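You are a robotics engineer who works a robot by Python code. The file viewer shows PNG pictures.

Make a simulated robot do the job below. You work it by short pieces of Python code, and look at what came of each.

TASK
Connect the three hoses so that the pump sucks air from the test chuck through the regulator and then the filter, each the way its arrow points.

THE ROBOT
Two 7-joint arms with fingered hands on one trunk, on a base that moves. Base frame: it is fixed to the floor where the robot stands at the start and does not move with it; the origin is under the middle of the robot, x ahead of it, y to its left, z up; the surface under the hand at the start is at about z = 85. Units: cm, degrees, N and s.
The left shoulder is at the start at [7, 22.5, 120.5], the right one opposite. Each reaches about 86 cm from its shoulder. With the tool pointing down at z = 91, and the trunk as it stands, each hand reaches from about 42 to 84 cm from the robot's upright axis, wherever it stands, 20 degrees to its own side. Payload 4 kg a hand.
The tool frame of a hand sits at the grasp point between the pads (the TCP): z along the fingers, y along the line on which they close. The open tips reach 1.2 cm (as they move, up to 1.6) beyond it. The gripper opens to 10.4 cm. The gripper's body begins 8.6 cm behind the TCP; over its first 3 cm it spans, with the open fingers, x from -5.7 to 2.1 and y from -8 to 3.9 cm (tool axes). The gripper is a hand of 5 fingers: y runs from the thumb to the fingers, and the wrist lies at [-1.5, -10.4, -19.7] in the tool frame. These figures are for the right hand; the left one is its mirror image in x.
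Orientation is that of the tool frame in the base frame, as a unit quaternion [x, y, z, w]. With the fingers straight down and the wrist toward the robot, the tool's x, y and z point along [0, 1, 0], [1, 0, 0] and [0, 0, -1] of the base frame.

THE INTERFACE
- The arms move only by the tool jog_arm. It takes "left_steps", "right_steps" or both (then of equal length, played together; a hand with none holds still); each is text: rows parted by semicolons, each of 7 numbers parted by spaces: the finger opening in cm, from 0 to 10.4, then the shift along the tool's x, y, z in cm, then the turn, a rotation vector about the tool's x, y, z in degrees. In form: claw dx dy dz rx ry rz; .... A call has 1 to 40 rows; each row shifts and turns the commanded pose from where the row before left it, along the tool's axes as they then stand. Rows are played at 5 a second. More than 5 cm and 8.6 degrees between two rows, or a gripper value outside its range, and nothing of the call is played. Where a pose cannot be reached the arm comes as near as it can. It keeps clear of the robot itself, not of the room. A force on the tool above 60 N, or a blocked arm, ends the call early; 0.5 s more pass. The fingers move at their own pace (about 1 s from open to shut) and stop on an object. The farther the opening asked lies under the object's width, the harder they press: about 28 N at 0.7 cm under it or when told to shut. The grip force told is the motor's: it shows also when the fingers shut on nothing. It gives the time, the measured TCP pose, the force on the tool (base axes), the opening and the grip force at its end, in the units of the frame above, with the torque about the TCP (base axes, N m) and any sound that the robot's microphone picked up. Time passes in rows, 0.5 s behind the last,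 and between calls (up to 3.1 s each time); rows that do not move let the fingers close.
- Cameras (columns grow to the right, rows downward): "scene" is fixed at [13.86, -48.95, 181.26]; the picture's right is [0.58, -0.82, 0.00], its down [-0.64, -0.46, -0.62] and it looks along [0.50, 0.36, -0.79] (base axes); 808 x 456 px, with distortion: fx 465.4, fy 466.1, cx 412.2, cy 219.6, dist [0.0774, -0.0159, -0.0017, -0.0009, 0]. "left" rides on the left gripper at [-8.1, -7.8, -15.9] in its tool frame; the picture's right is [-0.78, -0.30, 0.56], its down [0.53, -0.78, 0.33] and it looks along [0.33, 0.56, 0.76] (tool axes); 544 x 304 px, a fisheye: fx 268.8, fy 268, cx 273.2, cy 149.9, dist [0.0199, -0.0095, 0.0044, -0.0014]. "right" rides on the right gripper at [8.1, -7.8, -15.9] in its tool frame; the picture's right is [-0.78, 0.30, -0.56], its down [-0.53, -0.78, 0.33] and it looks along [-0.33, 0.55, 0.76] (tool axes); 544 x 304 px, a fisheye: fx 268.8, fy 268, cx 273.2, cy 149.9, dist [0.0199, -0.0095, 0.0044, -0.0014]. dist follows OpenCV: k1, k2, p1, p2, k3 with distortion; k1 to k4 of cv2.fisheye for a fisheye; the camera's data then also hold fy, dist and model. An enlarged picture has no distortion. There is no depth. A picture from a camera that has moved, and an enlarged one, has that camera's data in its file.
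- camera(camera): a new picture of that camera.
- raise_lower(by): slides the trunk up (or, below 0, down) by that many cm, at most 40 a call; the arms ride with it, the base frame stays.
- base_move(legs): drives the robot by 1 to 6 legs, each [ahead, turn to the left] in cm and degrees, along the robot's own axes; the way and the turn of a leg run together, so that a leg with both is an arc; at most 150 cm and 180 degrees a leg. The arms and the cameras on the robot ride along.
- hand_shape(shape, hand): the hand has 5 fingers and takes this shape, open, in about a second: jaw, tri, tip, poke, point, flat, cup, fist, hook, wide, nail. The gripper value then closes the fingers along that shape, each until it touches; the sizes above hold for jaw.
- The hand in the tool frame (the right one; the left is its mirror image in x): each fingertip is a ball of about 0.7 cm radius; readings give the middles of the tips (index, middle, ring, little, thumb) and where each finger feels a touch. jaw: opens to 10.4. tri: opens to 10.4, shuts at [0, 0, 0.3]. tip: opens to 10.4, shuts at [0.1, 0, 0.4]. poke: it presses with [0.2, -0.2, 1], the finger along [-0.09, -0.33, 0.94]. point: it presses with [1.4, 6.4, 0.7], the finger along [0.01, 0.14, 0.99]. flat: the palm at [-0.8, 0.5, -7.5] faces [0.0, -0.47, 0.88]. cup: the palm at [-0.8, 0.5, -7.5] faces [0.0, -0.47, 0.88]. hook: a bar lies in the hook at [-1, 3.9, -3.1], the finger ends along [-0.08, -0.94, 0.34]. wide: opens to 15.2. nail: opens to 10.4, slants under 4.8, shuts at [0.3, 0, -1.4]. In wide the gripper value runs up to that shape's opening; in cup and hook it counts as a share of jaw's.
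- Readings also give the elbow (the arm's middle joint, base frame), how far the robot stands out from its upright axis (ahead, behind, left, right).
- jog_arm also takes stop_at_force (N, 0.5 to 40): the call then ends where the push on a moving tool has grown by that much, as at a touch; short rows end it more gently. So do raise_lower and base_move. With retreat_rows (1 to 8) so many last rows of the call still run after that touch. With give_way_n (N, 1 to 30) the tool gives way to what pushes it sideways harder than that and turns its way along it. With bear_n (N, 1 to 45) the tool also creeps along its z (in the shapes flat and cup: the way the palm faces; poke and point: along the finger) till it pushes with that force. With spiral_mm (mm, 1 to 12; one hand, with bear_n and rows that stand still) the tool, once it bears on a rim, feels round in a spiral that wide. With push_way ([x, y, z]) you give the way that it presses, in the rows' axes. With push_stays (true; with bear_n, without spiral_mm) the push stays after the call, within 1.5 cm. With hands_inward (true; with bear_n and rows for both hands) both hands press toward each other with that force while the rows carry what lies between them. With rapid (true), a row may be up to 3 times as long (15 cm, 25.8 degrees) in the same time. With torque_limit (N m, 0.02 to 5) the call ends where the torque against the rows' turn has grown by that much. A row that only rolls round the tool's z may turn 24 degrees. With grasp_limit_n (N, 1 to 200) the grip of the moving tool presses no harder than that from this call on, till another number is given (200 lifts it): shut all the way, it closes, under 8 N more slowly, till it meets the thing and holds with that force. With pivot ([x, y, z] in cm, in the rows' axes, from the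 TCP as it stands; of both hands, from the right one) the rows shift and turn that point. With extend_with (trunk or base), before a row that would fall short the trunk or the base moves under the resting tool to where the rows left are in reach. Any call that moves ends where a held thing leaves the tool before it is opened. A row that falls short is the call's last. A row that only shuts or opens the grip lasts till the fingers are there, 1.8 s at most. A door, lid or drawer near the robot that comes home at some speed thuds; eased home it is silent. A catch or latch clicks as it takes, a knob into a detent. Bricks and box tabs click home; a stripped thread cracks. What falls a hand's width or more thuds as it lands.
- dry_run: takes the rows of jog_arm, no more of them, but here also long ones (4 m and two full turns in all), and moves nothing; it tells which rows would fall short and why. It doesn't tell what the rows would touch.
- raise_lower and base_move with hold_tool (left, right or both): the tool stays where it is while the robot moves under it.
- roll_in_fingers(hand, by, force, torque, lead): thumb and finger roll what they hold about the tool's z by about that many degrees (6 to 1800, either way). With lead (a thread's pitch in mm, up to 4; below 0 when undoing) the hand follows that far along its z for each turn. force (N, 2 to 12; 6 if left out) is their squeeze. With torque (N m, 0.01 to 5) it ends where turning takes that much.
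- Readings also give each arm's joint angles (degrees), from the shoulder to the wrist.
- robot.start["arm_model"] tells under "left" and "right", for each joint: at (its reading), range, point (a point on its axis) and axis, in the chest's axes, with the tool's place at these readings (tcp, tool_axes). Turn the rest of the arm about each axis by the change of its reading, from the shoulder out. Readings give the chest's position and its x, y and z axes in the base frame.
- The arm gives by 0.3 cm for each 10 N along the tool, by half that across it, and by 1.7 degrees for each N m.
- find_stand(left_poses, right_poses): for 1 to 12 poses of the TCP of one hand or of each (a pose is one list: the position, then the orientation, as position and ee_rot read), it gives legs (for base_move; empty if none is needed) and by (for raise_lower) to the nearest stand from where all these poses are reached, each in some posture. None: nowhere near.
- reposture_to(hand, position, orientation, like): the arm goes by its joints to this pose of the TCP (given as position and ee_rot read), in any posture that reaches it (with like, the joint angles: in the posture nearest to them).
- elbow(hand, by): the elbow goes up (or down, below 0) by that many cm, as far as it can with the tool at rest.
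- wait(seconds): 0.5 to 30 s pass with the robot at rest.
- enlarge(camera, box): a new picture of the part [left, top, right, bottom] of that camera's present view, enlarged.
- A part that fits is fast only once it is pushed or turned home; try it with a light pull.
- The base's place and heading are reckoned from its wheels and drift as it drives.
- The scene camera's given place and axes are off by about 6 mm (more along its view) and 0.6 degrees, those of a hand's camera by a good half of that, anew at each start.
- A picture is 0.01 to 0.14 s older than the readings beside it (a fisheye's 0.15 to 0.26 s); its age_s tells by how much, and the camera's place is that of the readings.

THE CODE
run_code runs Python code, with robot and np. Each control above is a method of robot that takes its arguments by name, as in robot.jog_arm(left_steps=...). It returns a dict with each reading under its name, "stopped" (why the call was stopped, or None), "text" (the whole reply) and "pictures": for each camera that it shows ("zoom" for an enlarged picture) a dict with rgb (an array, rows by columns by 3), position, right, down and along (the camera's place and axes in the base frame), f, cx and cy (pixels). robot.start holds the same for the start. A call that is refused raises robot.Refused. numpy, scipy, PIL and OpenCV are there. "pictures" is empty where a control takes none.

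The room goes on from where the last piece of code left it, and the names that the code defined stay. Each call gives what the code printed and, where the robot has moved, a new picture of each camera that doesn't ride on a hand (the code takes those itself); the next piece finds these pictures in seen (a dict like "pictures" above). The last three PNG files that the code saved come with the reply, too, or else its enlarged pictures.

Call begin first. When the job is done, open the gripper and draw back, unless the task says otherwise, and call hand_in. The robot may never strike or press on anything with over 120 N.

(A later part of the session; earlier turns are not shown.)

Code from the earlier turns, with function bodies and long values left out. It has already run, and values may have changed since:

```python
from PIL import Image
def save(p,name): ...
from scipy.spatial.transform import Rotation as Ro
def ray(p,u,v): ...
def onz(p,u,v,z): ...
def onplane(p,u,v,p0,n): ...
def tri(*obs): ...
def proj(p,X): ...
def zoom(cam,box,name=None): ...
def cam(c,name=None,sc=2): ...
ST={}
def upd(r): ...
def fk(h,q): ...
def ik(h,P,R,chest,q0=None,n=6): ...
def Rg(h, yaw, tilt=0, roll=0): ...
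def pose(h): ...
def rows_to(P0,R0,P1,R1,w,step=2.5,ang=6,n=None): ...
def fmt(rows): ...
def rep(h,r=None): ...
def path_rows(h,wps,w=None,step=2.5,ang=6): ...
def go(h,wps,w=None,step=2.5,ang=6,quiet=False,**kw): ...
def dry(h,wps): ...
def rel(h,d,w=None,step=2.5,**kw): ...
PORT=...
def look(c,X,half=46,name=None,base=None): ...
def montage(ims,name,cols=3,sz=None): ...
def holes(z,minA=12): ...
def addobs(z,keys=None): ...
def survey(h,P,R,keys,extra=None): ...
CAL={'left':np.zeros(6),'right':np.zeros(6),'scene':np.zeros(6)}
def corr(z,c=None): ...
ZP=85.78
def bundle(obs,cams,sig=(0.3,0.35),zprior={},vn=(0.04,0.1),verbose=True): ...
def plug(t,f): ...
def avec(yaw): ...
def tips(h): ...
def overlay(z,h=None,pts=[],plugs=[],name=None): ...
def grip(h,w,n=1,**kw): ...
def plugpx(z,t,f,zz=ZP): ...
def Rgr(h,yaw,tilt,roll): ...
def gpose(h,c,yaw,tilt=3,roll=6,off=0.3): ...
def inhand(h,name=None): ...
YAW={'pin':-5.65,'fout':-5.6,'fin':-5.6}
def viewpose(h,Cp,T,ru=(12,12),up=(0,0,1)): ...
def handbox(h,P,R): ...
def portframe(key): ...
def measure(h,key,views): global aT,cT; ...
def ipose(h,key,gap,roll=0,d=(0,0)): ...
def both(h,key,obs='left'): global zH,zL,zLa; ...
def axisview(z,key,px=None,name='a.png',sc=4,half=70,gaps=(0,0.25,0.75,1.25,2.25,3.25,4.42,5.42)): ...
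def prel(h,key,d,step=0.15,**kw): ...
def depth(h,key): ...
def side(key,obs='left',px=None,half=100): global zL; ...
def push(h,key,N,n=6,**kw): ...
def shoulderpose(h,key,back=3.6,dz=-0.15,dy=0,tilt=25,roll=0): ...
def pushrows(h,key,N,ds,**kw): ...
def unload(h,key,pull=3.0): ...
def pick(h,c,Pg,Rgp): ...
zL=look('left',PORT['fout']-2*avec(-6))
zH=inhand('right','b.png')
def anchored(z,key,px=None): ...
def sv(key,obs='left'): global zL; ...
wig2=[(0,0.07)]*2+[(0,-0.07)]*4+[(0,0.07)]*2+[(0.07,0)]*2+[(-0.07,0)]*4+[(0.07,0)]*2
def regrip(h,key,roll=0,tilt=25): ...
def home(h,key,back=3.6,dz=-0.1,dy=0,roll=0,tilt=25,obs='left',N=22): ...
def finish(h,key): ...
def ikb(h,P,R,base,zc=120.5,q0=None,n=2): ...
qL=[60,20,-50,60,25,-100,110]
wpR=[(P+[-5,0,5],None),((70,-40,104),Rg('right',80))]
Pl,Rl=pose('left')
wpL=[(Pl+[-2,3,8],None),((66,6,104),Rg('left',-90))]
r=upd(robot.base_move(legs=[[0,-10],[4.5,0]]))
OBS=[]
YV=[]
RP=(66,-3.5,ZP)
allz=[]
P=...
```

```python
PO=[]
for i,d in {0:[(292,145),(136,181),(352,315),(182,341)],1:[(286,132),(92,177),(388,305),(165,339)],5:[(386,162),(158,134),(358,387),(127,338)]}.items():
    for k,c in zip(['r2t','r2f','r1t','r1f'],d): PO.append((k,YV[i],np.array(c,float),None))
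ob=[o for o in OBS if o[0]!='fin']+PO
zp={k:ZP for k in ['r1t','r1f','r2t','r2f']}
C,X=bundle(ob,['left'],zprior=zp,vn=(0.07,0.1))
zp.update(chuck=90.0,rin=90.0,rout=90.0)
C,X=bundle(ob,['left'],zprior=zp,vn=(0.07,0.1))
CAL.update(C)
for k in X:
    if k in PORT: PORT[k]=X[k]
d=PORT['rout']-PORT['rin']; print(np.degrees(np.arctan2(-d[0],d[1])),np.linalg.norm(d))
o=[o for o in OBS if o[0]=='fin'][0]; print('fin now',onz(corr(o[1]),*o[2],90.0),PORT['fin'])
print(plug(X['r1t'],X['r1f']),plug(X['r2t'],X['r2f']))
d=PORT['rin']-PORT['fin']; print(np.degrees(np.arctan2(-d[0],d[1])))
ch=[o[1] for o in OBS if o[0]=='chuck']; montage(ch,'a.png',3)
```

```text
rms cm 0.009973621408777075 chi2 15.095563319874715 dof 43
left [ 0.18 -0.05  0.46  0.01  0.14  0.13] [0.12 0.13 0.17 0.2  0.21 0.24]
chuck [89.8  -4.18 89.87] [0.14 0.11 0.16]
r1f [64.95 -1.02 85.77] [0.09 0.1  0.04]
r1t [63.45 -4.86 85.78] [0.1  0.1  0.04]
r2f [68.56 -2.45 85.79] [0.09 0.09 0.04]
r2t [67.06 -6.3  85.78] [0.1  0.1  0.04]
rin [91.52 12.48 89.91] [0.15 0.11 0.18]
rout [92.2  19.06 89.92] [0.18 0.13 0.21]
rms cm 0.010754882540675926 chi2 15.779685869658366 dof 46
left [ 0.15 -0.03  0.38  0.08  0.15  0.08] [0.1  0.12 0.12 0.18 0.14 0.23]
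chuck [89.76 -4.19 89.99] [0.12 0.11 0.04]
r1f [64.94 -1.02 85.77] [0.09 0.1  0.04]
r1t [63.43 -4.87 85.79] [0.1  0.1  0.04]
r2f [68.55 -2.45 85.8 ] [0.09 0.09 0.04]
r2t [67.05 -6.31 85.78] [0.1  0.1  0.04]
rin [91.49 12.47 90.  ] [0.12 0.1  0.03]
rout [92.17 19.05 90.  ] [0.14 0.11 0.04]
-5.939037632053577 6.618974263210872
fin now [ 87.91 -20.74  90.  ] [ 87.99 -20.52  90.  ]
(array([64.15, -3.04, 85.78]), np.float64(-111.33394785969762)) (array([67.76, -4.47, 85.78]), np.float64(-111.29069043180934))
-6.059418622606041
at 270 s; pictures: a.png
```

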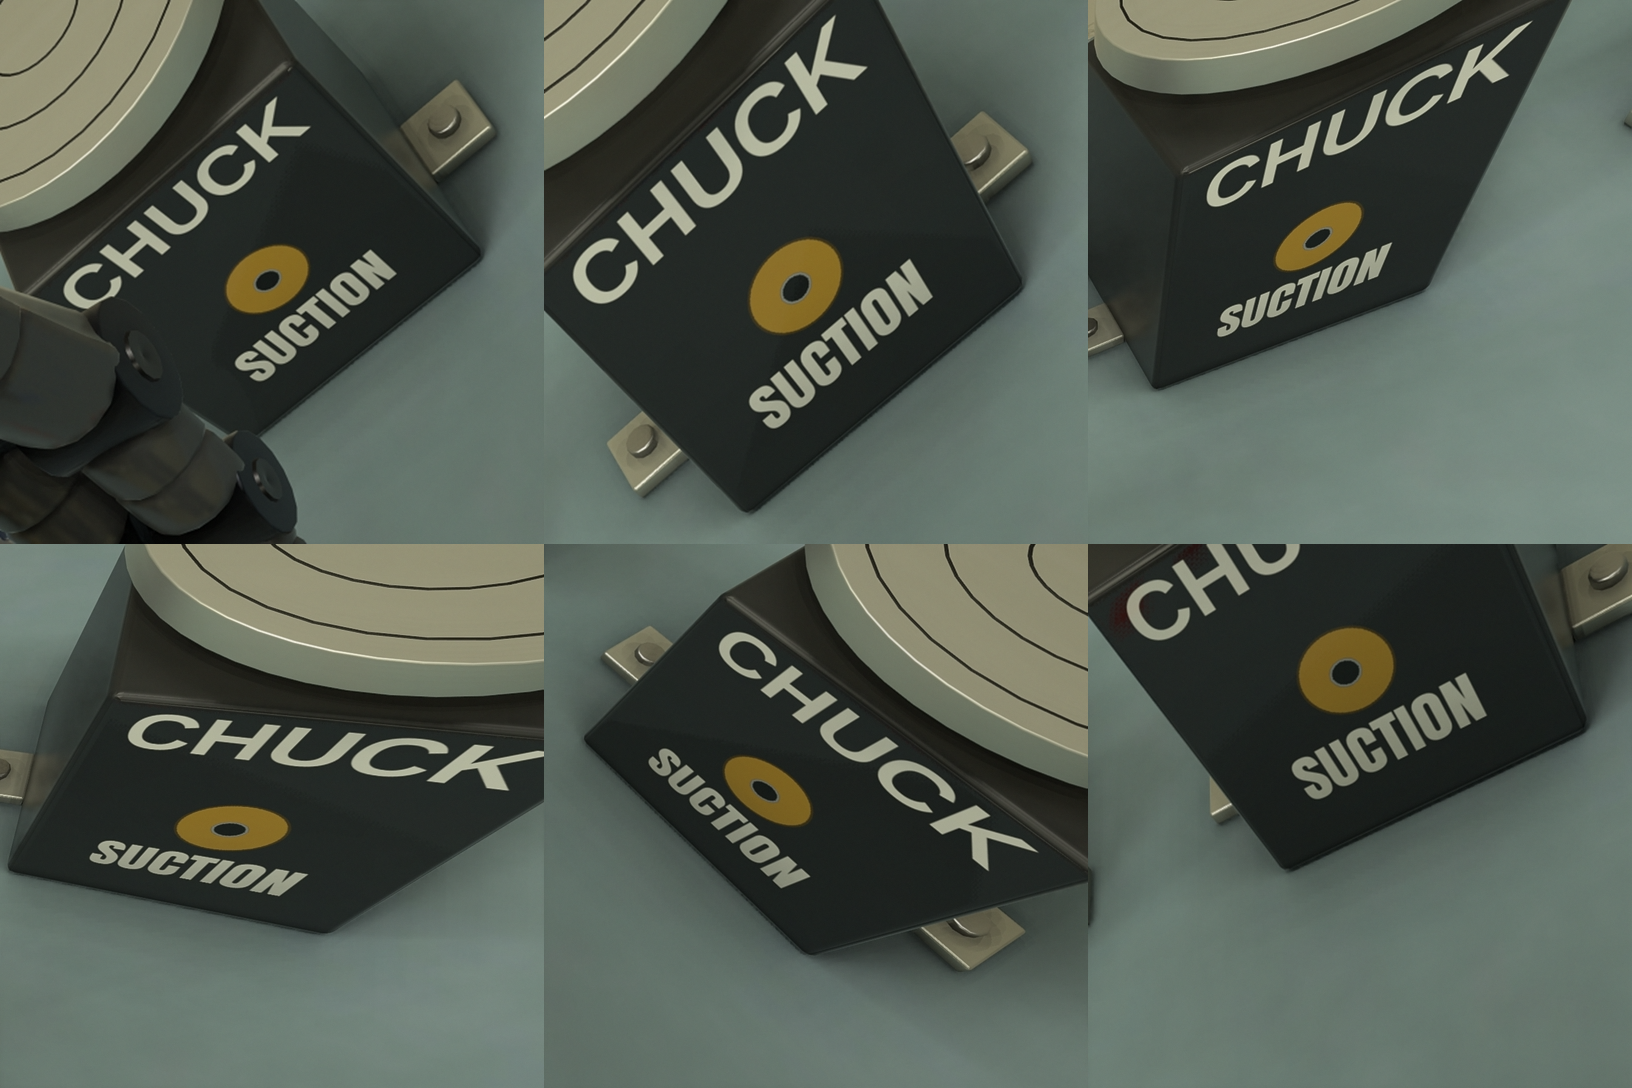

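```python
for k in ('chuck','rin','rout'): YAW[k]=-6.0
c2,yaw2=plug(X['r2t'],X['r2f'])
Pg,Rgp=gpose('left',c2,yaw2,tilt=3,roll=2,off=0.3)
aT=np.array([-0.99,-0.12,0.05]); aT/=np.linalg.norm(aT); cT=np.array([-0.3,-0.25,0.65])
go('left',[(Pg+[0,0,6],Rgp),(Pg+[0,0,2.3],Rgp)],w=2.6)
upd(robot.wait(seconds=0.5))
z=look('left',c2); overlay(z,'left',plugs=[(c2,avec(yaw2))],name='a.png')
for ro in (-10,-20):
    Pi,Ri=ipose('left','rin',3,ro)
    dry('left',[(Pg+[0,0,5],None),(Pi+[-2,0,0.5],Ri),(Pi,None),ipose('left','rin',-1,ro)])
```

```text
left P [67.7  -4.24 88.39] x [ 0.37  0.93 -0.05] z [ 0.02 -0.06 -1.  ] F [-1.0, 0.0, -0.1] w 2.6 g 0.0 q [99.0, 25.3, -126.7, 125.1, -147.8, 63.9, -67.5] stop None
every row is in reach
left fingertips at the last pose, as now bent (base frame): [[90.8, 14.9, 89.8], [89.1, 14.9, 89.8], [87.3, 13.2, 96.1], [86.0, 13.2, 96.5], [90.0, 10.9, 90.6]]
every row is in reach
left fingertips at the last pose, as now bent (base frame): [[90.8, 14.9, 89.4], [89.1, 14.9, 89.4], [87.4, 14.3, 95.9], [86.2, 14.4, 96.4], [90.0, 11.0, 90.9]]
at 272 s; pictures: scene, a.png
```

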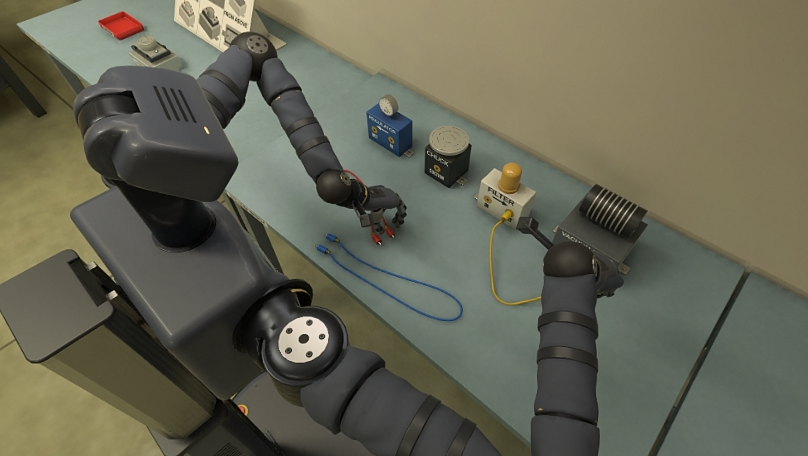

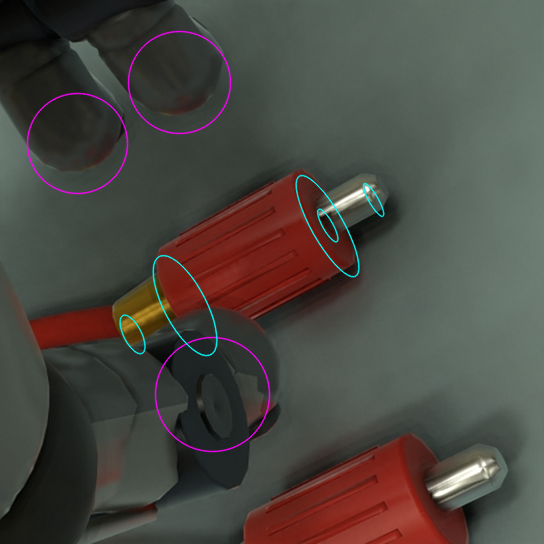

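```python
zC=pick('left',c2,Pg,Rgp)
```

```text
left P [67.66 -4.04 86.18] x [ 0.36  0.93 -0.05] z [ 0.01 -0.06 -1.  ] F [-0.5, -0.3, 0.1] w 2.58 g 0.1 q [96.7, 24.7, -128.5, 123.4, -150.8, 63.0, -65.4] stop stopped in row 7 (left hand): the force on the tool changed by as much as was asked; the commanded pose now lies on the row's line, as far along as the tool got
   > left_touch: [-, -, -, -, [-0.39, -2.36, 1.18]]
   > stopped in row 7 (left hand): the force on the tool changed by as much as was asked; the commanded pose now lies on the row's line, as far along as the tool got
left P [67.63 -4.07 86.14] x [ 0.36  0.93 -0.05] z [ 0.01 -0.06 -1.  ] F [-0.9, 0.2, 2.4] w 1.27 g 3.2 q [96.6, 24.6, -128.5, 123.3, -150.8, 63.0, -65.3] stop None
   > left_mean force: [-0.77, 0.44, 2.81]
   > left_touch: [[-0.76, 0.75, 0.51], [0.82, 0.78, 0.4], -, -, [-0.1, -1.07, 0.81]]
   tips [[-0.73, 1.4, 0.46], [0.83, 1.42, 0.41], [2.49, -0.59, -6.01], [3.66, -0.66, -6.66], [0.08, -1.3, 0.3]]
left P [67.64 -4.08 86.14] x [ 0.36  0.93 -0.05] z [ 0.01 -0.06 -1.  ] F [0.3, 1.0, 2.8] w 1.13 g 7.8 q [96.6, 24.6, -128.5, 123.3, -150.8, 63.0, -65.3] stop None
   > left_mean force: [-0.36, 0.48, 3.42]
   > left_touch: [[-0.96, 0.83, 0.52], [0.87, 0.81, 0.41], -, -, [-0.09, -0.75, 0.62]]
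   tips [[-0.95, 1.26, 0.37], [0.91, 1.39, 0.48], [2.53, -0.5, -6.45], [3.74, -0.52, -7.02], [0.01, -1.21, 0.23]]
left P [67.7  -4.13 88.08] x [ 0.36  0.93 -0.05] z [ 0.01 -0.06 -1.  ] F [-0.5, 0.4, 0.4] w 1.11 g 8.4 q [99.2, 25.4, -127.4, 125.1, -148.0, 63.3, -66.5] stop None
   > left_touch: [[-1.0, 0.81, 0.5], [0.86, 0.8, 0.4], -, -, [-0.05, -0.62, 0.35]]
[[-0.95, 1.26, 0.37], [0.91, 1.39, 0.48], [2.53, -0.5, -6.45], [3.74, -0.52, -7.02], [0.01, -1.21, 0.23]]
at 280 s; pictures: scene, a.png
```

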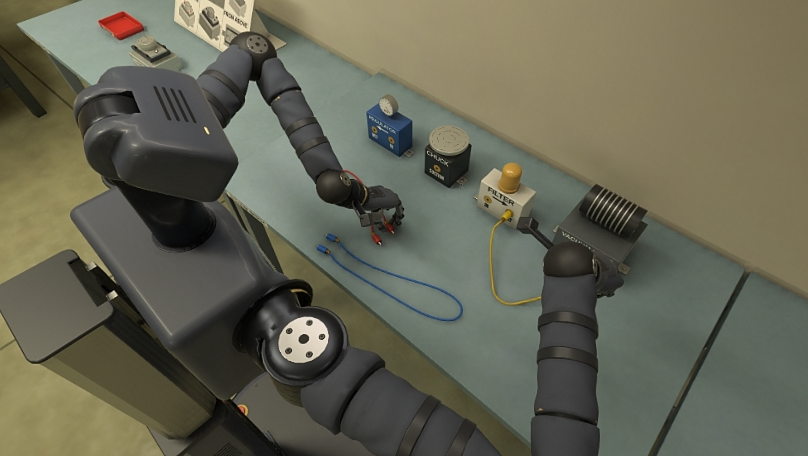

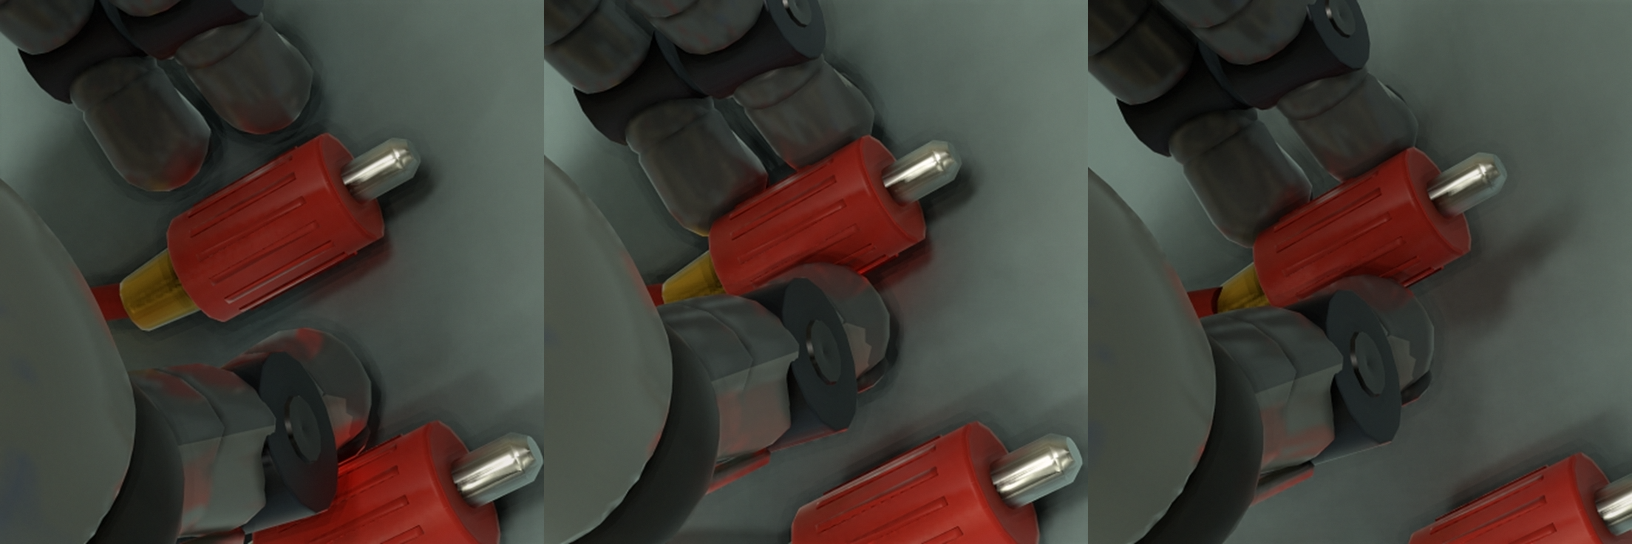

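```python
aT=np.array([-1,0,0.03]); aT/=np.linalg.norm(aT); cT=np.array([-0.22,0.08,0.45]); ROLL=-15
P,R=pose('left'); Pi,Ri=ipose('left','rin',3,ROLL)
wp=[(P+[0,0,2.5],None),(Pi+[-2,0,0.5],Ri),(Pi,None)]
go('left',wp,step=1.2,ang=4)
Pv,Rv=viewpose('right',(74,-22,106),(89.5,12.7,90),ru=(0,13))
print(Pv,handbox('right',Pv,Rv),handbox('left',*pose('left')),ST['left_elbow'])
P,R=pose('right')
wpR=[((66,-28,106),Rv),(Pv+[-3,-6,6],None),(Pv,None)]
dry('right',wpR)
print(ikb('right',Pv,Rv,ST['robot x, y, heading'],q0=ST['right_joint angles'],n=3))
```

```text
left P [86.11 13.08 90.49] x [-0.99  0.1  -0.03] z [ 0.   -0.26 -0.97] F [0.4, 0.4, -1.4] w 1.09 g 7.7 q [96.0, 32.3, -114.6, 79.2, -96.2, 85.9, -38.3] stop None
   > left_touch: [[-0.89, 0.78, 0.49], [0.8, 0.88, 0.38], -, -, [-0.13, -0.68, 0.39]]
[74.21 -6.01 94.89] (array([ 67.1 , -21.32,  88.01]), array([86.27, -1.79, 99.87]), 'wrist', array([ 72.38, -28.11,  97.44])) (array([79.6 ,  6.02, 87.33]), array([ 89.28,  24.15, 104.78]), 'wrist', array([ 83.48,   8.41, 112.17])) [64.71, 31.03, 122.35]
every row is in reach
right fingertips at the last pose, as now bent (base frame): [[76.1, -4.6, 94.6], [75.7, -10.5, 94.7], [75.6, -11.8, 93.3], [75.6, -12.5, 92.3], [71.9, -6.6, 95.2]]
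(0.0, [41, 26, -51, 78, 122, -51, 12], 42)
at 287 s; pictures: scene
```

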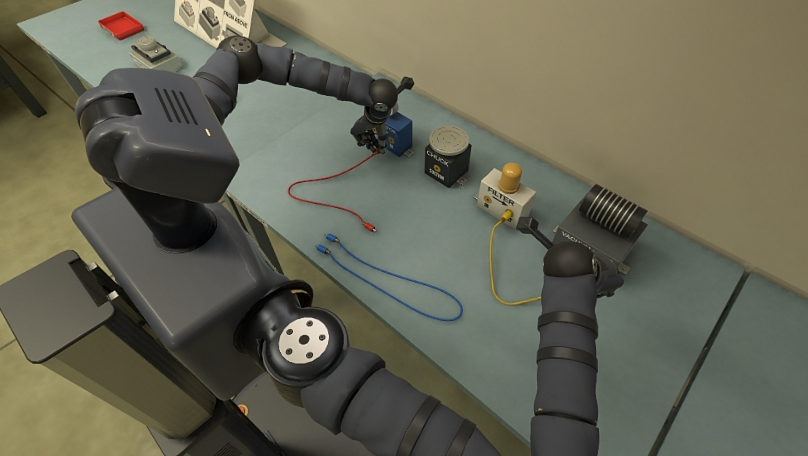

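```python
go('right',wpR,step=2.5,ang=7,stop_at_force=10); print(ST['right_elbow'])
both('left','rin',obs='right')
zS=look('scene',PORT['rin']-3*avec(-6),half=67,name='c.png')
```

```text
right P [74.29 -5.95 94.94] x [0.07 0.18 0.98] z [-0.39  0.91 -0.13] F [-0.3, 0.0, -0.1] w 3.0 g 0.0 q [49.5, 30.9, -66.5, 78.9, 137.5, -43.0, 4.1] stop None
[45.02, -43.27, 102.41]
pred L [[252. 322.]
 [177. 453.]] pred H [[399. 182.]
 [140. 334.]]
at 307 s; pictures: scene, a.png, b.png, c.png
```

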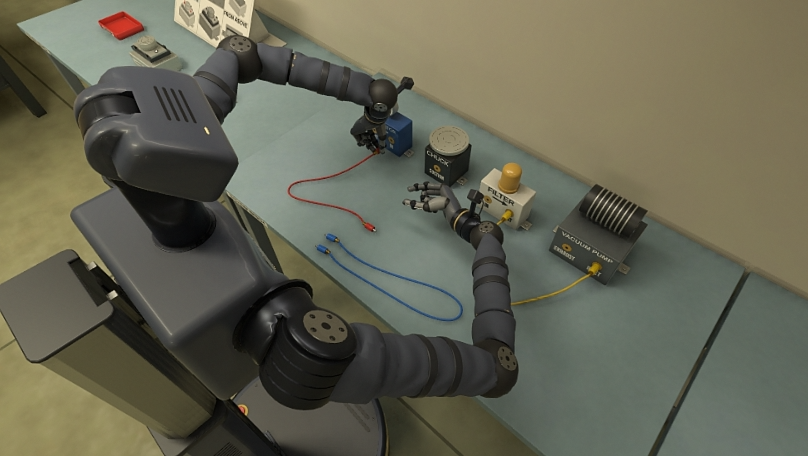

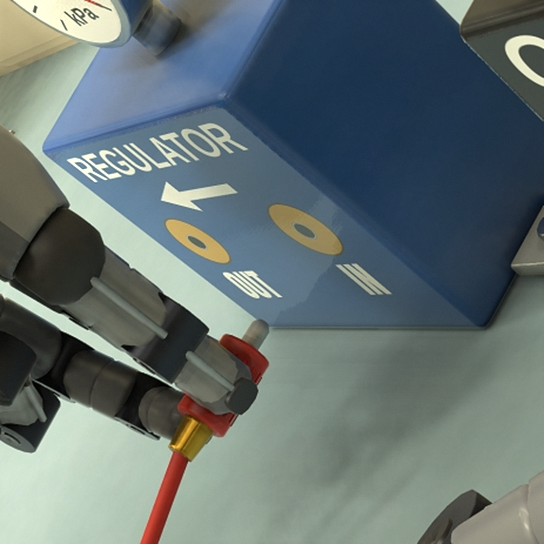

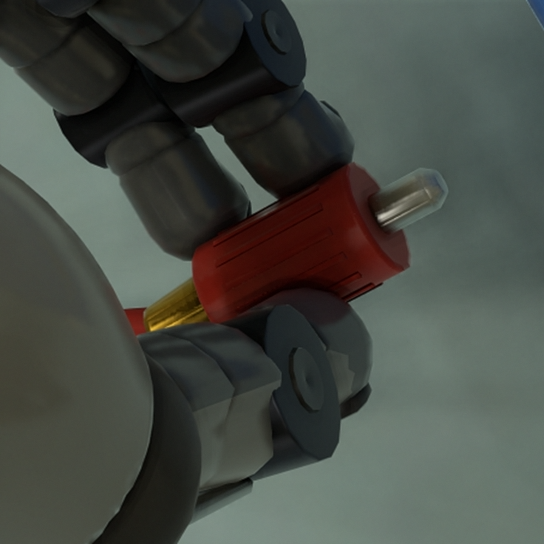

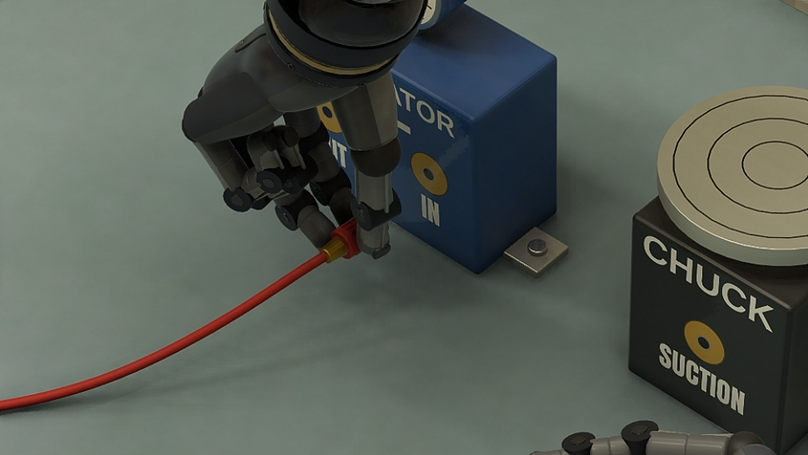

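```python
zLa=anchored(zL,'rin',px=(305,230)); zSa=anchored(zS,'rin',px=(429,174))
measure('left','rin',[(zLa,(260,328),(182,452)),(corr(zH),(427,189),(154,329))])
print('tail by scene+side',portframe('rin').T@(tri((zLa,182,452),(zSa,327,255))[0]-PORT['rin']),'by hand+side',portframe('rin').T@(tri((zLa,182,452),(corr(zH),154,329))[0]-PORT['rin']))
go('left',[ipose('left','rin',2.5,ROLL),ipose('left','rin',0.7,ROLL)],step=0.4,ang=3,stop_at_force=3); depth('left','rin')
def sv(key,obs='left',px=None):
    global zL
    upd(robot.wait(seconds=0.5)); zL=look(obs,PORT[key]-2*avec(YAW[key]),half=46 if obs!='scene' else 67); return axisview(zL,key,half=100,name=None,px=px)[1]
im1=sv('rin','right'); im2=sv('rin','scene'); montage([im1,im2],'a.png',2)
```

```text
anchor rin [-0.14  0.19]
anchor rin [-0.7 -1. ]
tip apex rel port (in,left,up) [-2.77 -0.22 -0.2 ] res [0.01 0.01] [0.08 0.08] len 4.1 yaw err -2.5 pitch -2.4
in tool c [-0.41 -0.    0.64] a [-1.   -0.02  0.08]
tail by scene+side [-7.07 -0.14 -0.02] by hand+side [-7.11 -0.02 -0.01]
left P [88.19 13.08 90.58] x [-1.    0.06 -0.07] z [ 0.05 -0.27 -0.96] F [0.3, -1.4, 0.2] w 1.17 g 8.0 q [95.0, 30.8, -114.2, 75.1, -97.1, 84.6, -37.0] stop None
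   > left_touch: [[-0.78, 0.74, 0.43], [0.89, 0.75, 0.42], -, -, [-0.04, -0.62, 0.42]]
   apex rel port [-0.64  0.12 -0.01] F [ 0.44 -1.36  0.2 ] tips [[-0.79, 1.27, 0.38], [0.81, 1.33, 0.29], [0.04, -1.18, 0.24]]
no anchor
crop origin 182 173 scale 4
no anchor
crop origin 309 122 scale 4
at 310 s; pictures: scene, a.png
```

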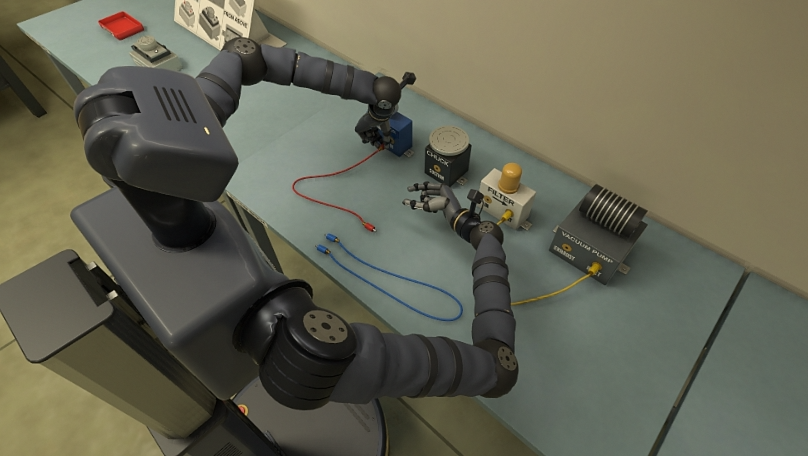

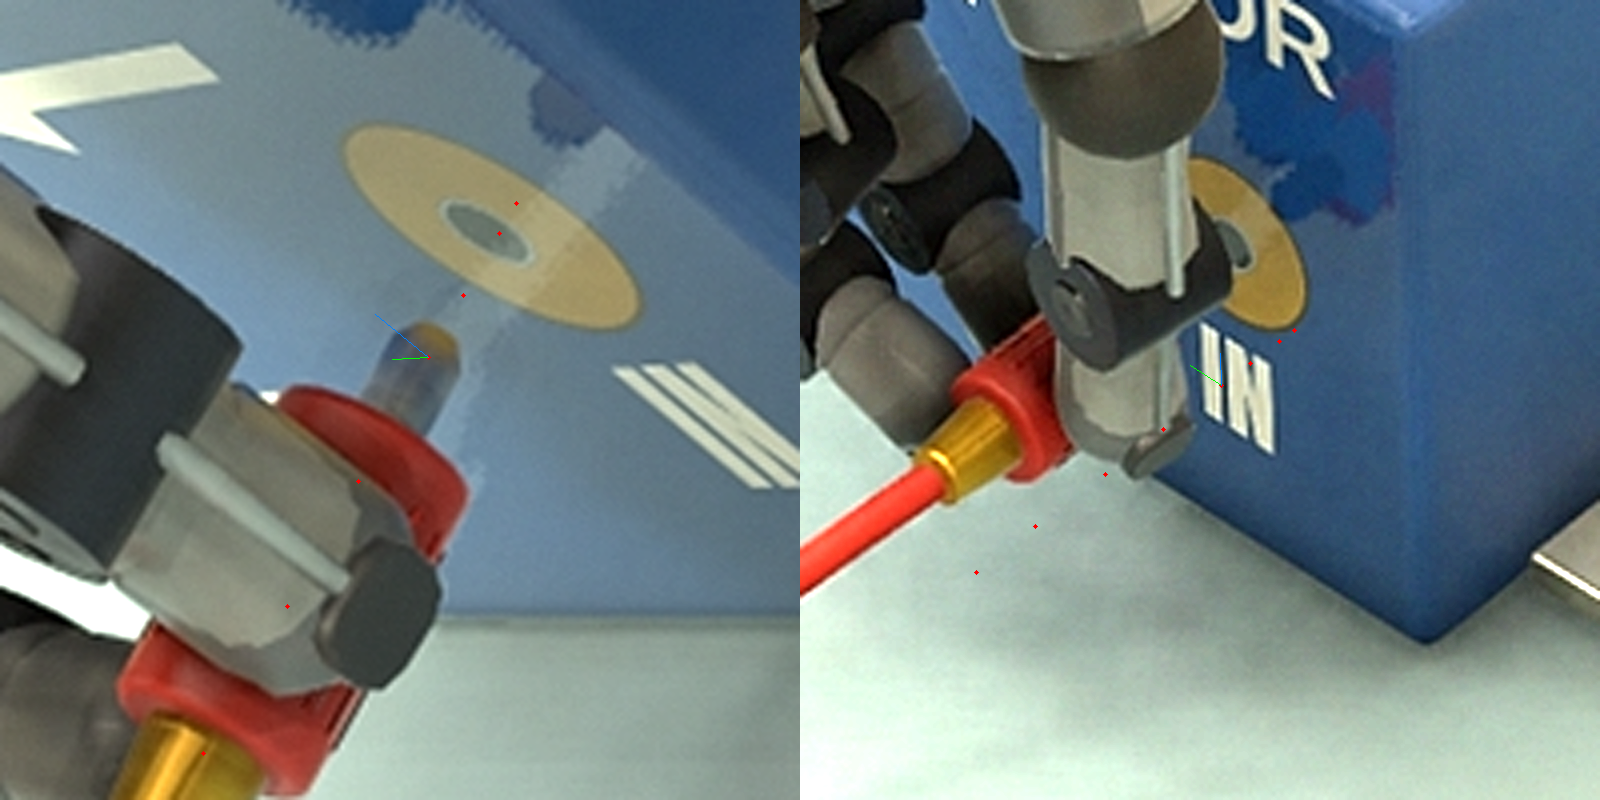

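```python
prel('left','rin',(0.2,0,0.06),quiet=True)
prel('left','rin',(1.2,0,0),step=0.1,stop_at_force=3.5); depth('left','rin')
im1=sv('rin','right'); Image.fromarray(im1).save('a.png')
```

```text
left P [89.24 12.91 90.54] x [-1.    0.06 -0.07] z [ 0.05 -0.27 -0.96] F [-1.3, 0.4, -0.6] w 1.21 g 8.4 q [94.5, 29.4, -113.9, 71.5, -96.8, 84.5, -39.2] stop stopped in row 13 (left hand): the force on the tool changed by as much as was asked; the commanded pose now lies on the row's line, as far along as the tool got
   > left_touch: [[-0.9, 0.73, 0.54], [0.94, 0.8, 0.37], -, -, [0.11, -0.73, 0.32]]
   > stopped in row 13 (left hand): the force on the tool changed by as much as was asked; the commanded pose now lies on the row's line, as far along as the tool got
   apex rel port [ 0.43  0.06 -0.05] F [-1.33  0.26 -0.6 ] tips [[-0.81, 1.23, 0.31], [0.9, 1.34, 0.29], [0.02, -1.2, 0.33]]
no anchor
crop origin 184 172 scale 4
at 314 s; pictures: scene, a.png
```

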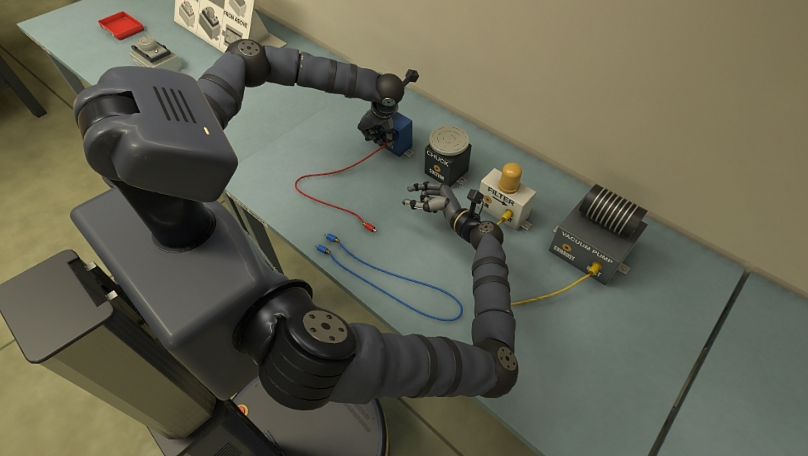

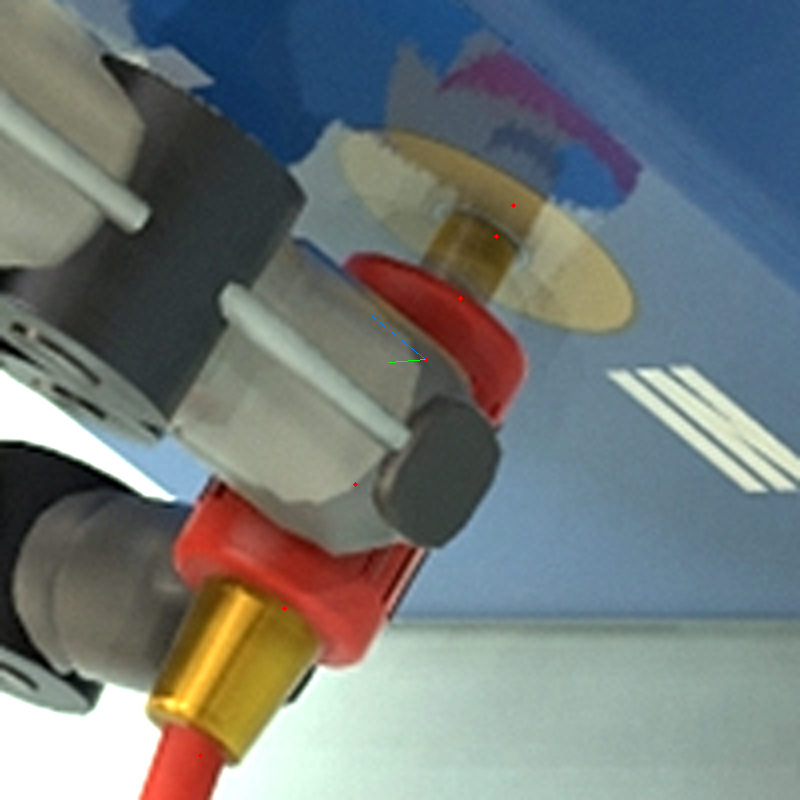

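```python
def stage1(h,key,obs):
    pushrows(h,key,8,[(0,0)]*4+wig2+[(0,0)]*2,grasp_limit_n=15); depth(h,key)
    pushrows(h,key,11,wig2+[(0,0)]*2,grasp_limit_n=18); depth(h,key)
    im1=sv(key,obs)
    unload(h,key,pull=1.5)
    im2=sv(key,obs); montage([im1,im2],'a.png',2)
stage1('left','rin','right')
```

```text
left P [89.48 12.73 90.7 ] x [-1.    0.06 -0.07] z [ 0.05 -0.27 -0.96] F [-7.3, 1.5, 1.1] w 1.05 g 15.0 q [94.2, 28.6, -113.6, 69.7, -96.5, 84.7, -40.3] stop None
   > left_mean force: [-7.84, 1.71, 0.9]
   > left_touch: [[-0.77, 0.79, 0.44], [0.92, 0.79, 0.43], -, -, [0.13, -0.69, 0.42]]
  tips [[-0.7, 1.23, 0.31], [0.02, -1.2, 0.33]]
   apex rel port [ 0.68 -0.09  0.11] F [-7.42  0.73  1.1 ] tips [[-0.7, 1.23, 0.31], [0.85, 1.24, 0.29], [0.02, -1.2, 0.33]]
left P [89.61 12.85 90.73] x [-1.    0.06 -0.07] z [ 0.05 -0.27 -0.96] F [-11.1, 2.6, 1.2] w 0.93 g 18.1 q [94.1, 28.4, -113.6, 69.1, -96.5, 84.8, -40.6] stop None
   > left_mean force: [-10.82, 2.54, 1.32]
   > left_touch: [[-0.82, 0.76, 0.45], [0.93, 0.83, 0.43], -, -, [0.06, -0.63, 0.37]]
  tips [[-0.98, 1.2, 0.26], [0.08, -1.08, 0.28]]
   apex rel port [0.8  0.05 0.14] F [-11.31   1.43   1.2 ] tips [[-0.98, 1.2, 0.26], [0.85, 1.24, 0.29], [0.08, -1.08, 0.28]]
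no anchor
crop origin 182 169 scale 4
  F [-10.84   1.75   1.38] g 18.6
  F [-4.85 -0.53  0.72] g 12.2
  F [-1.55 -0.8  -0.71] g 11.8
  F [ 1.73 -1.02  0.94] g 11.8
no anchor
crop origin 183 172 scale 4
at 328 s; pictures: scene, a.png
```

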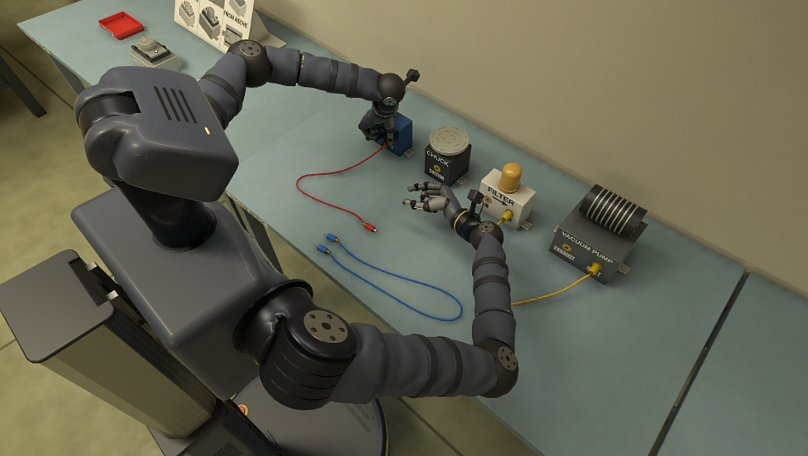

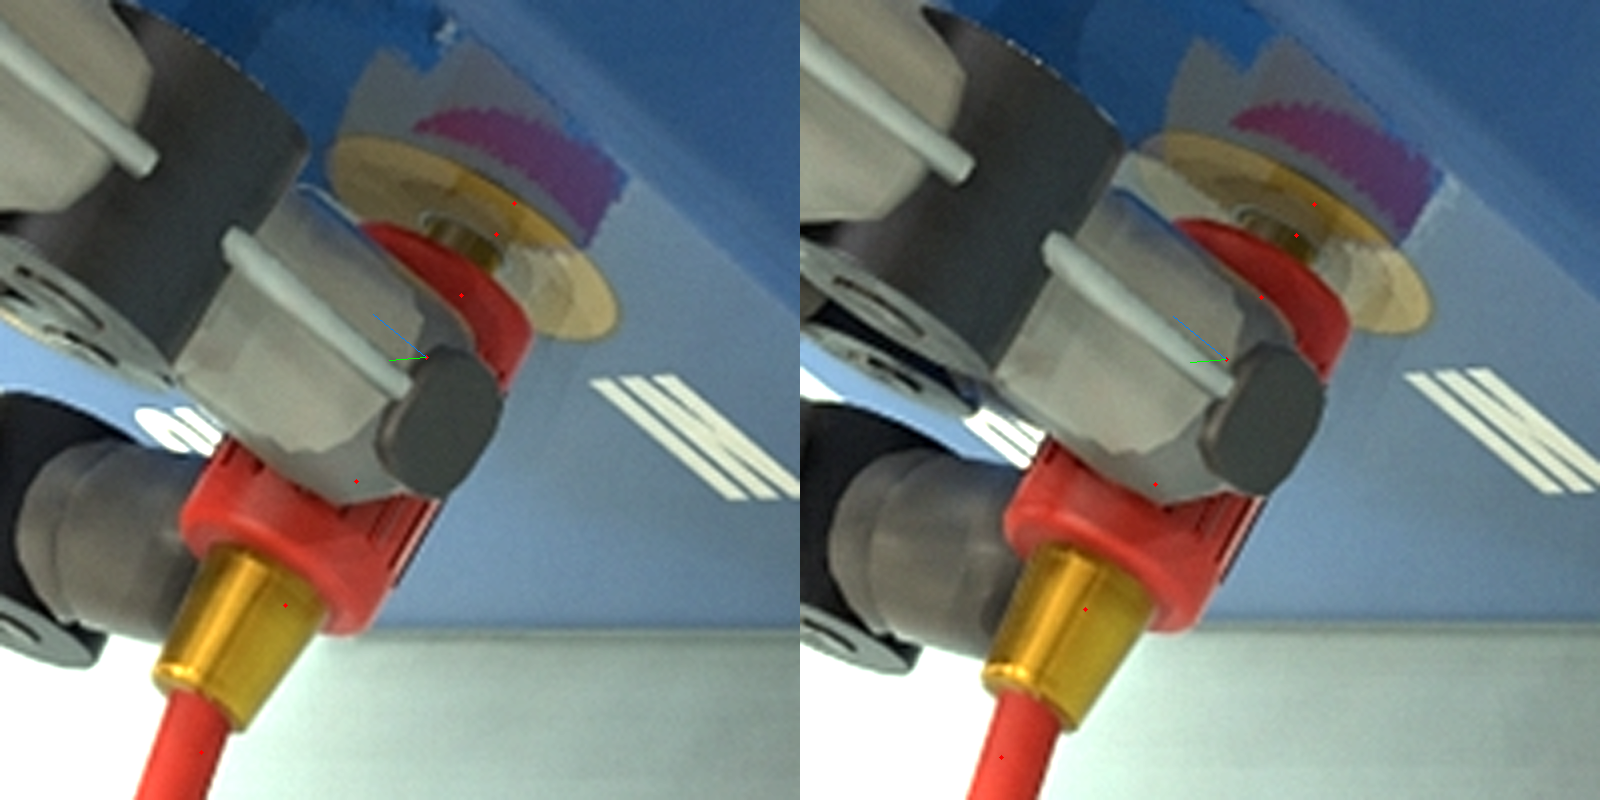

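```python
Ps,Rs=shoulderpose('left','rin',back=3.5,dz=-0.05,roll=-10); P,R=pose('left')
dry('left',[(P+[-2,0,3.5],None),(Ps+[0,0.6,4.5],Rs),(Ps,None),(Ps+[1.5,0,0],None)])
z=regrip('left','rin',roll=-10)
Image.fromarray(sv('rin','right')).save('b.png')
```

```text
every row is in reach
left fingertips at the last pose, as now bent (base frame): [[90.4, 13.9, 90.2], [88.8, 13.9, 89.5], [84.5, 13.8, 95.2], [83.2, 13.8, 95.1], [89.5, 11.6, 90.3]]
left P [89.43 13.03 90.56] x [-1.    0.06 -0.07] z [ 0.05 -0.27 -0.96] F [0.2, 0.2, -0.5] w 3.24 g 0.0 q [94.3, 28.9, -113.5, 70.4, -96.6, 84.9, -39.9] stop None
   > left_mean force: [0.23, -0.2, 0.13]
   tips [[-0.76, 2.33, 0.42], [0.91, 2.28, 0.37], [2.51, -0.58, -5.66], [3.74, -0.77, -6.3], [0.0, -2.44, 0.3]]
left P [87.82 13.63 94.86] x [-0.91  0.02 -0.42] z [ 0.4  -0.2  -0.89] F [-0.2, -0.7, -0.1] w 3.0 g 0.0 q [100.6, 36.1, -117.2, 95.4, -114.8, 85.4, -12.3] stop None
   > left_mean force: [-0.07, -0.2, 0.13]
   tips [[-0.03, 2.33, 0.41], [0.87, -0.45, -4.75], [2.52, -0.67, -5.46], [3.71, -0.67, -6.08], [-0.1, -2.42, 0.27]]
no anchor
crop origin 184 171 scale 4
at 336 s; pictures: scene, a.png, b.png
```

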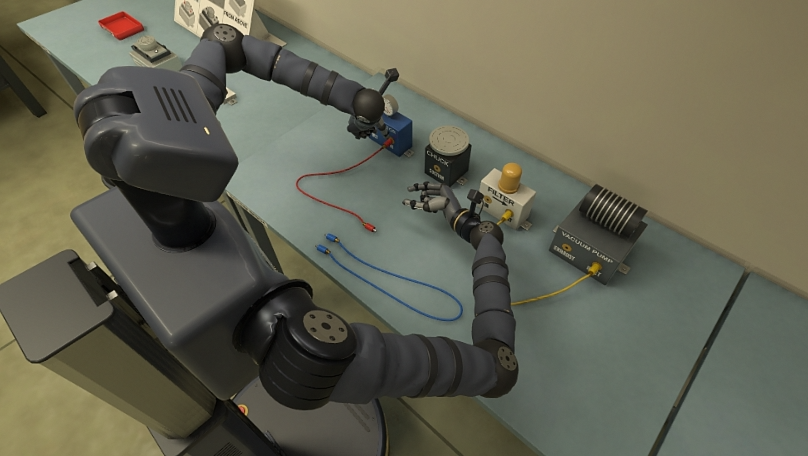

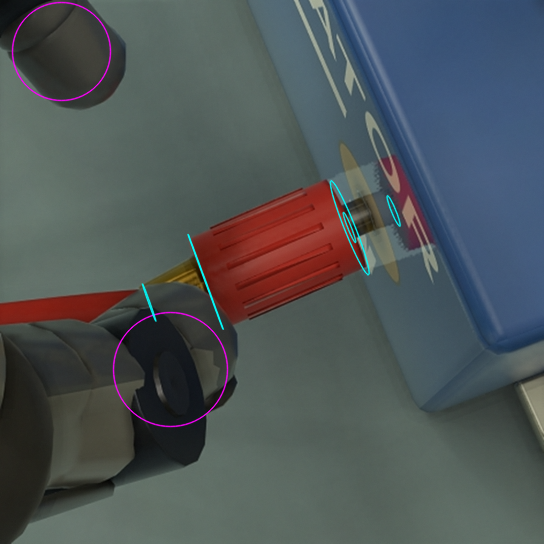

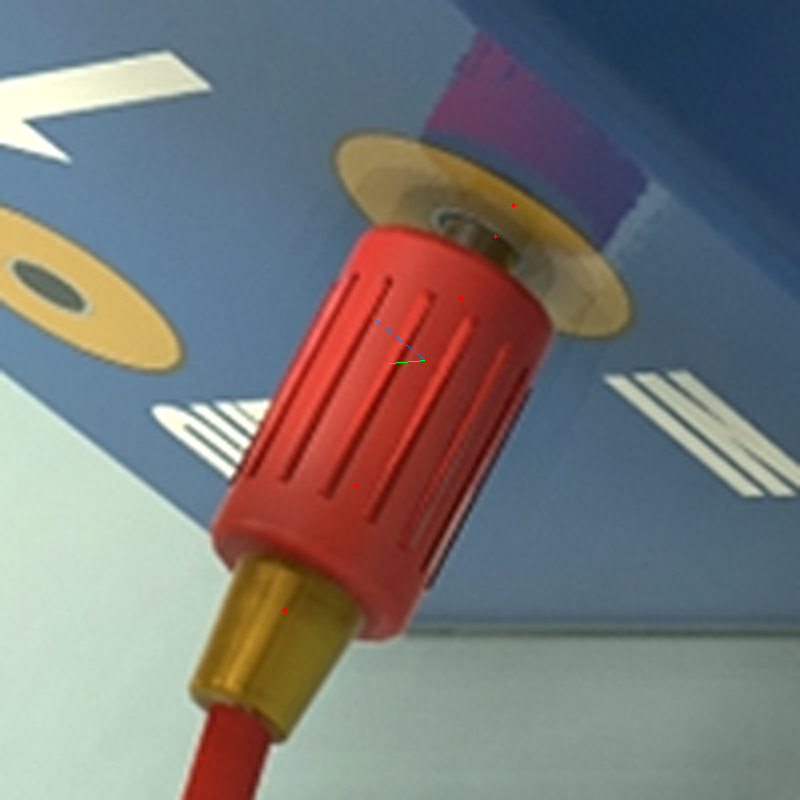

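```python
home('left','rin',back=3.65,dz=-0.2,roll=-10)
Image.fromarray(sv('rin','right')).save('b.png')
```

```text
left P [87.65 13.   89.86] x [-0.91  0.02 -0.42] z [ 0.4  -0.2  -0.89] F [-0.1, -0.2, -1.2] w 3.07 g 0.0 q [95.1, 33.7, -118.5, 92.7, -118.3, 82.3, -9.1] stop None
left P [87.62 13.02 89.83] x [-0.91  0.02 -0.42] z [ 0.4  -0.2  -0.89] F [-1.2, 1.6, 0.4] w 0.0 g 8.4 q [95.1, 33.7, -118.5, 92.6, -118.3, 82.3, -9.1] stop None
   > left_mean force: [-0.22, 0.52, -0.21]
   > left_touch: [[-0.38, 0.14, 0.19], -, -, -, [-0.24, -0.57, 0.12]]
   tips [[-0.26, 0.48, 0.5], [0.88, -0.44, -5.26], [2.41, -0.67, -6.11], [3.68, -0.85, -6.61], [-0.11, -1.21, 0.28]]
left P [88.02 12.99 89.73] x [-0.91  0.02 -0.41] z [ 0.4 -0.2 -0.9] F [-11.7, 3.8, 0.1] w 0.0 g 18.0 q [94.7, 33.0, -118.3, 91.0, -117.7, 82.1, -10.0] stop None
   > left_mean force: [-9.94, 3.38, -0.16]
   > left_touch: [[-0.3, 0.21, -0.06], -, -, -, [0.02, -0.48, -0.39]]
  tips [[-0.29, 0.24, 0.39], [0.17, -0.84, 0.34]]
left P [88.15 12.94 89.6 ] x [-0.91  0.02 -0.41] z [ 0.4  -0.19 -0.9 ] F [-21.3, 6.7, 0.0] w 0.0 g 24.9 q [94.3, 32.3, -118.2, 89.5, -117.2, 82.0, -10.6] stop None
   > left_mean force: [-19.93, 5.82, -0.14]
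   > left_touch: [[-0.33, 0.3, -0.36], -, -, -, [0.12, -0.4, -0.75]]
  tips [[-0.29, 0.24, 0.39], [0.28, -0.38, 0.08]]
left P [88.28 12.86 89.44] x [-0.91  0.02 -0.41] z [ 0.4  -0.19 -0.9 ] F [-20.8, 6.7, 0.5] w 0.0 g 24.5 q [94.2, 32.2, -118.1, 89.2, -117.3, 81.9, -10.7] stop None
   > left_mean force: [-21.14, 5.97, -0.19]
   > left_touch: [[-0.41, 0.33, -0.37], -, -, -, [0.14, -0.29, -0.95]]
  tips [[-0.16, 0.17, 0.43], [0.38, -0.35, 0.03]]
no anchor
crop origin 182 172 scale 4
at 349 s; pictures: scene, a.png, b.png
```

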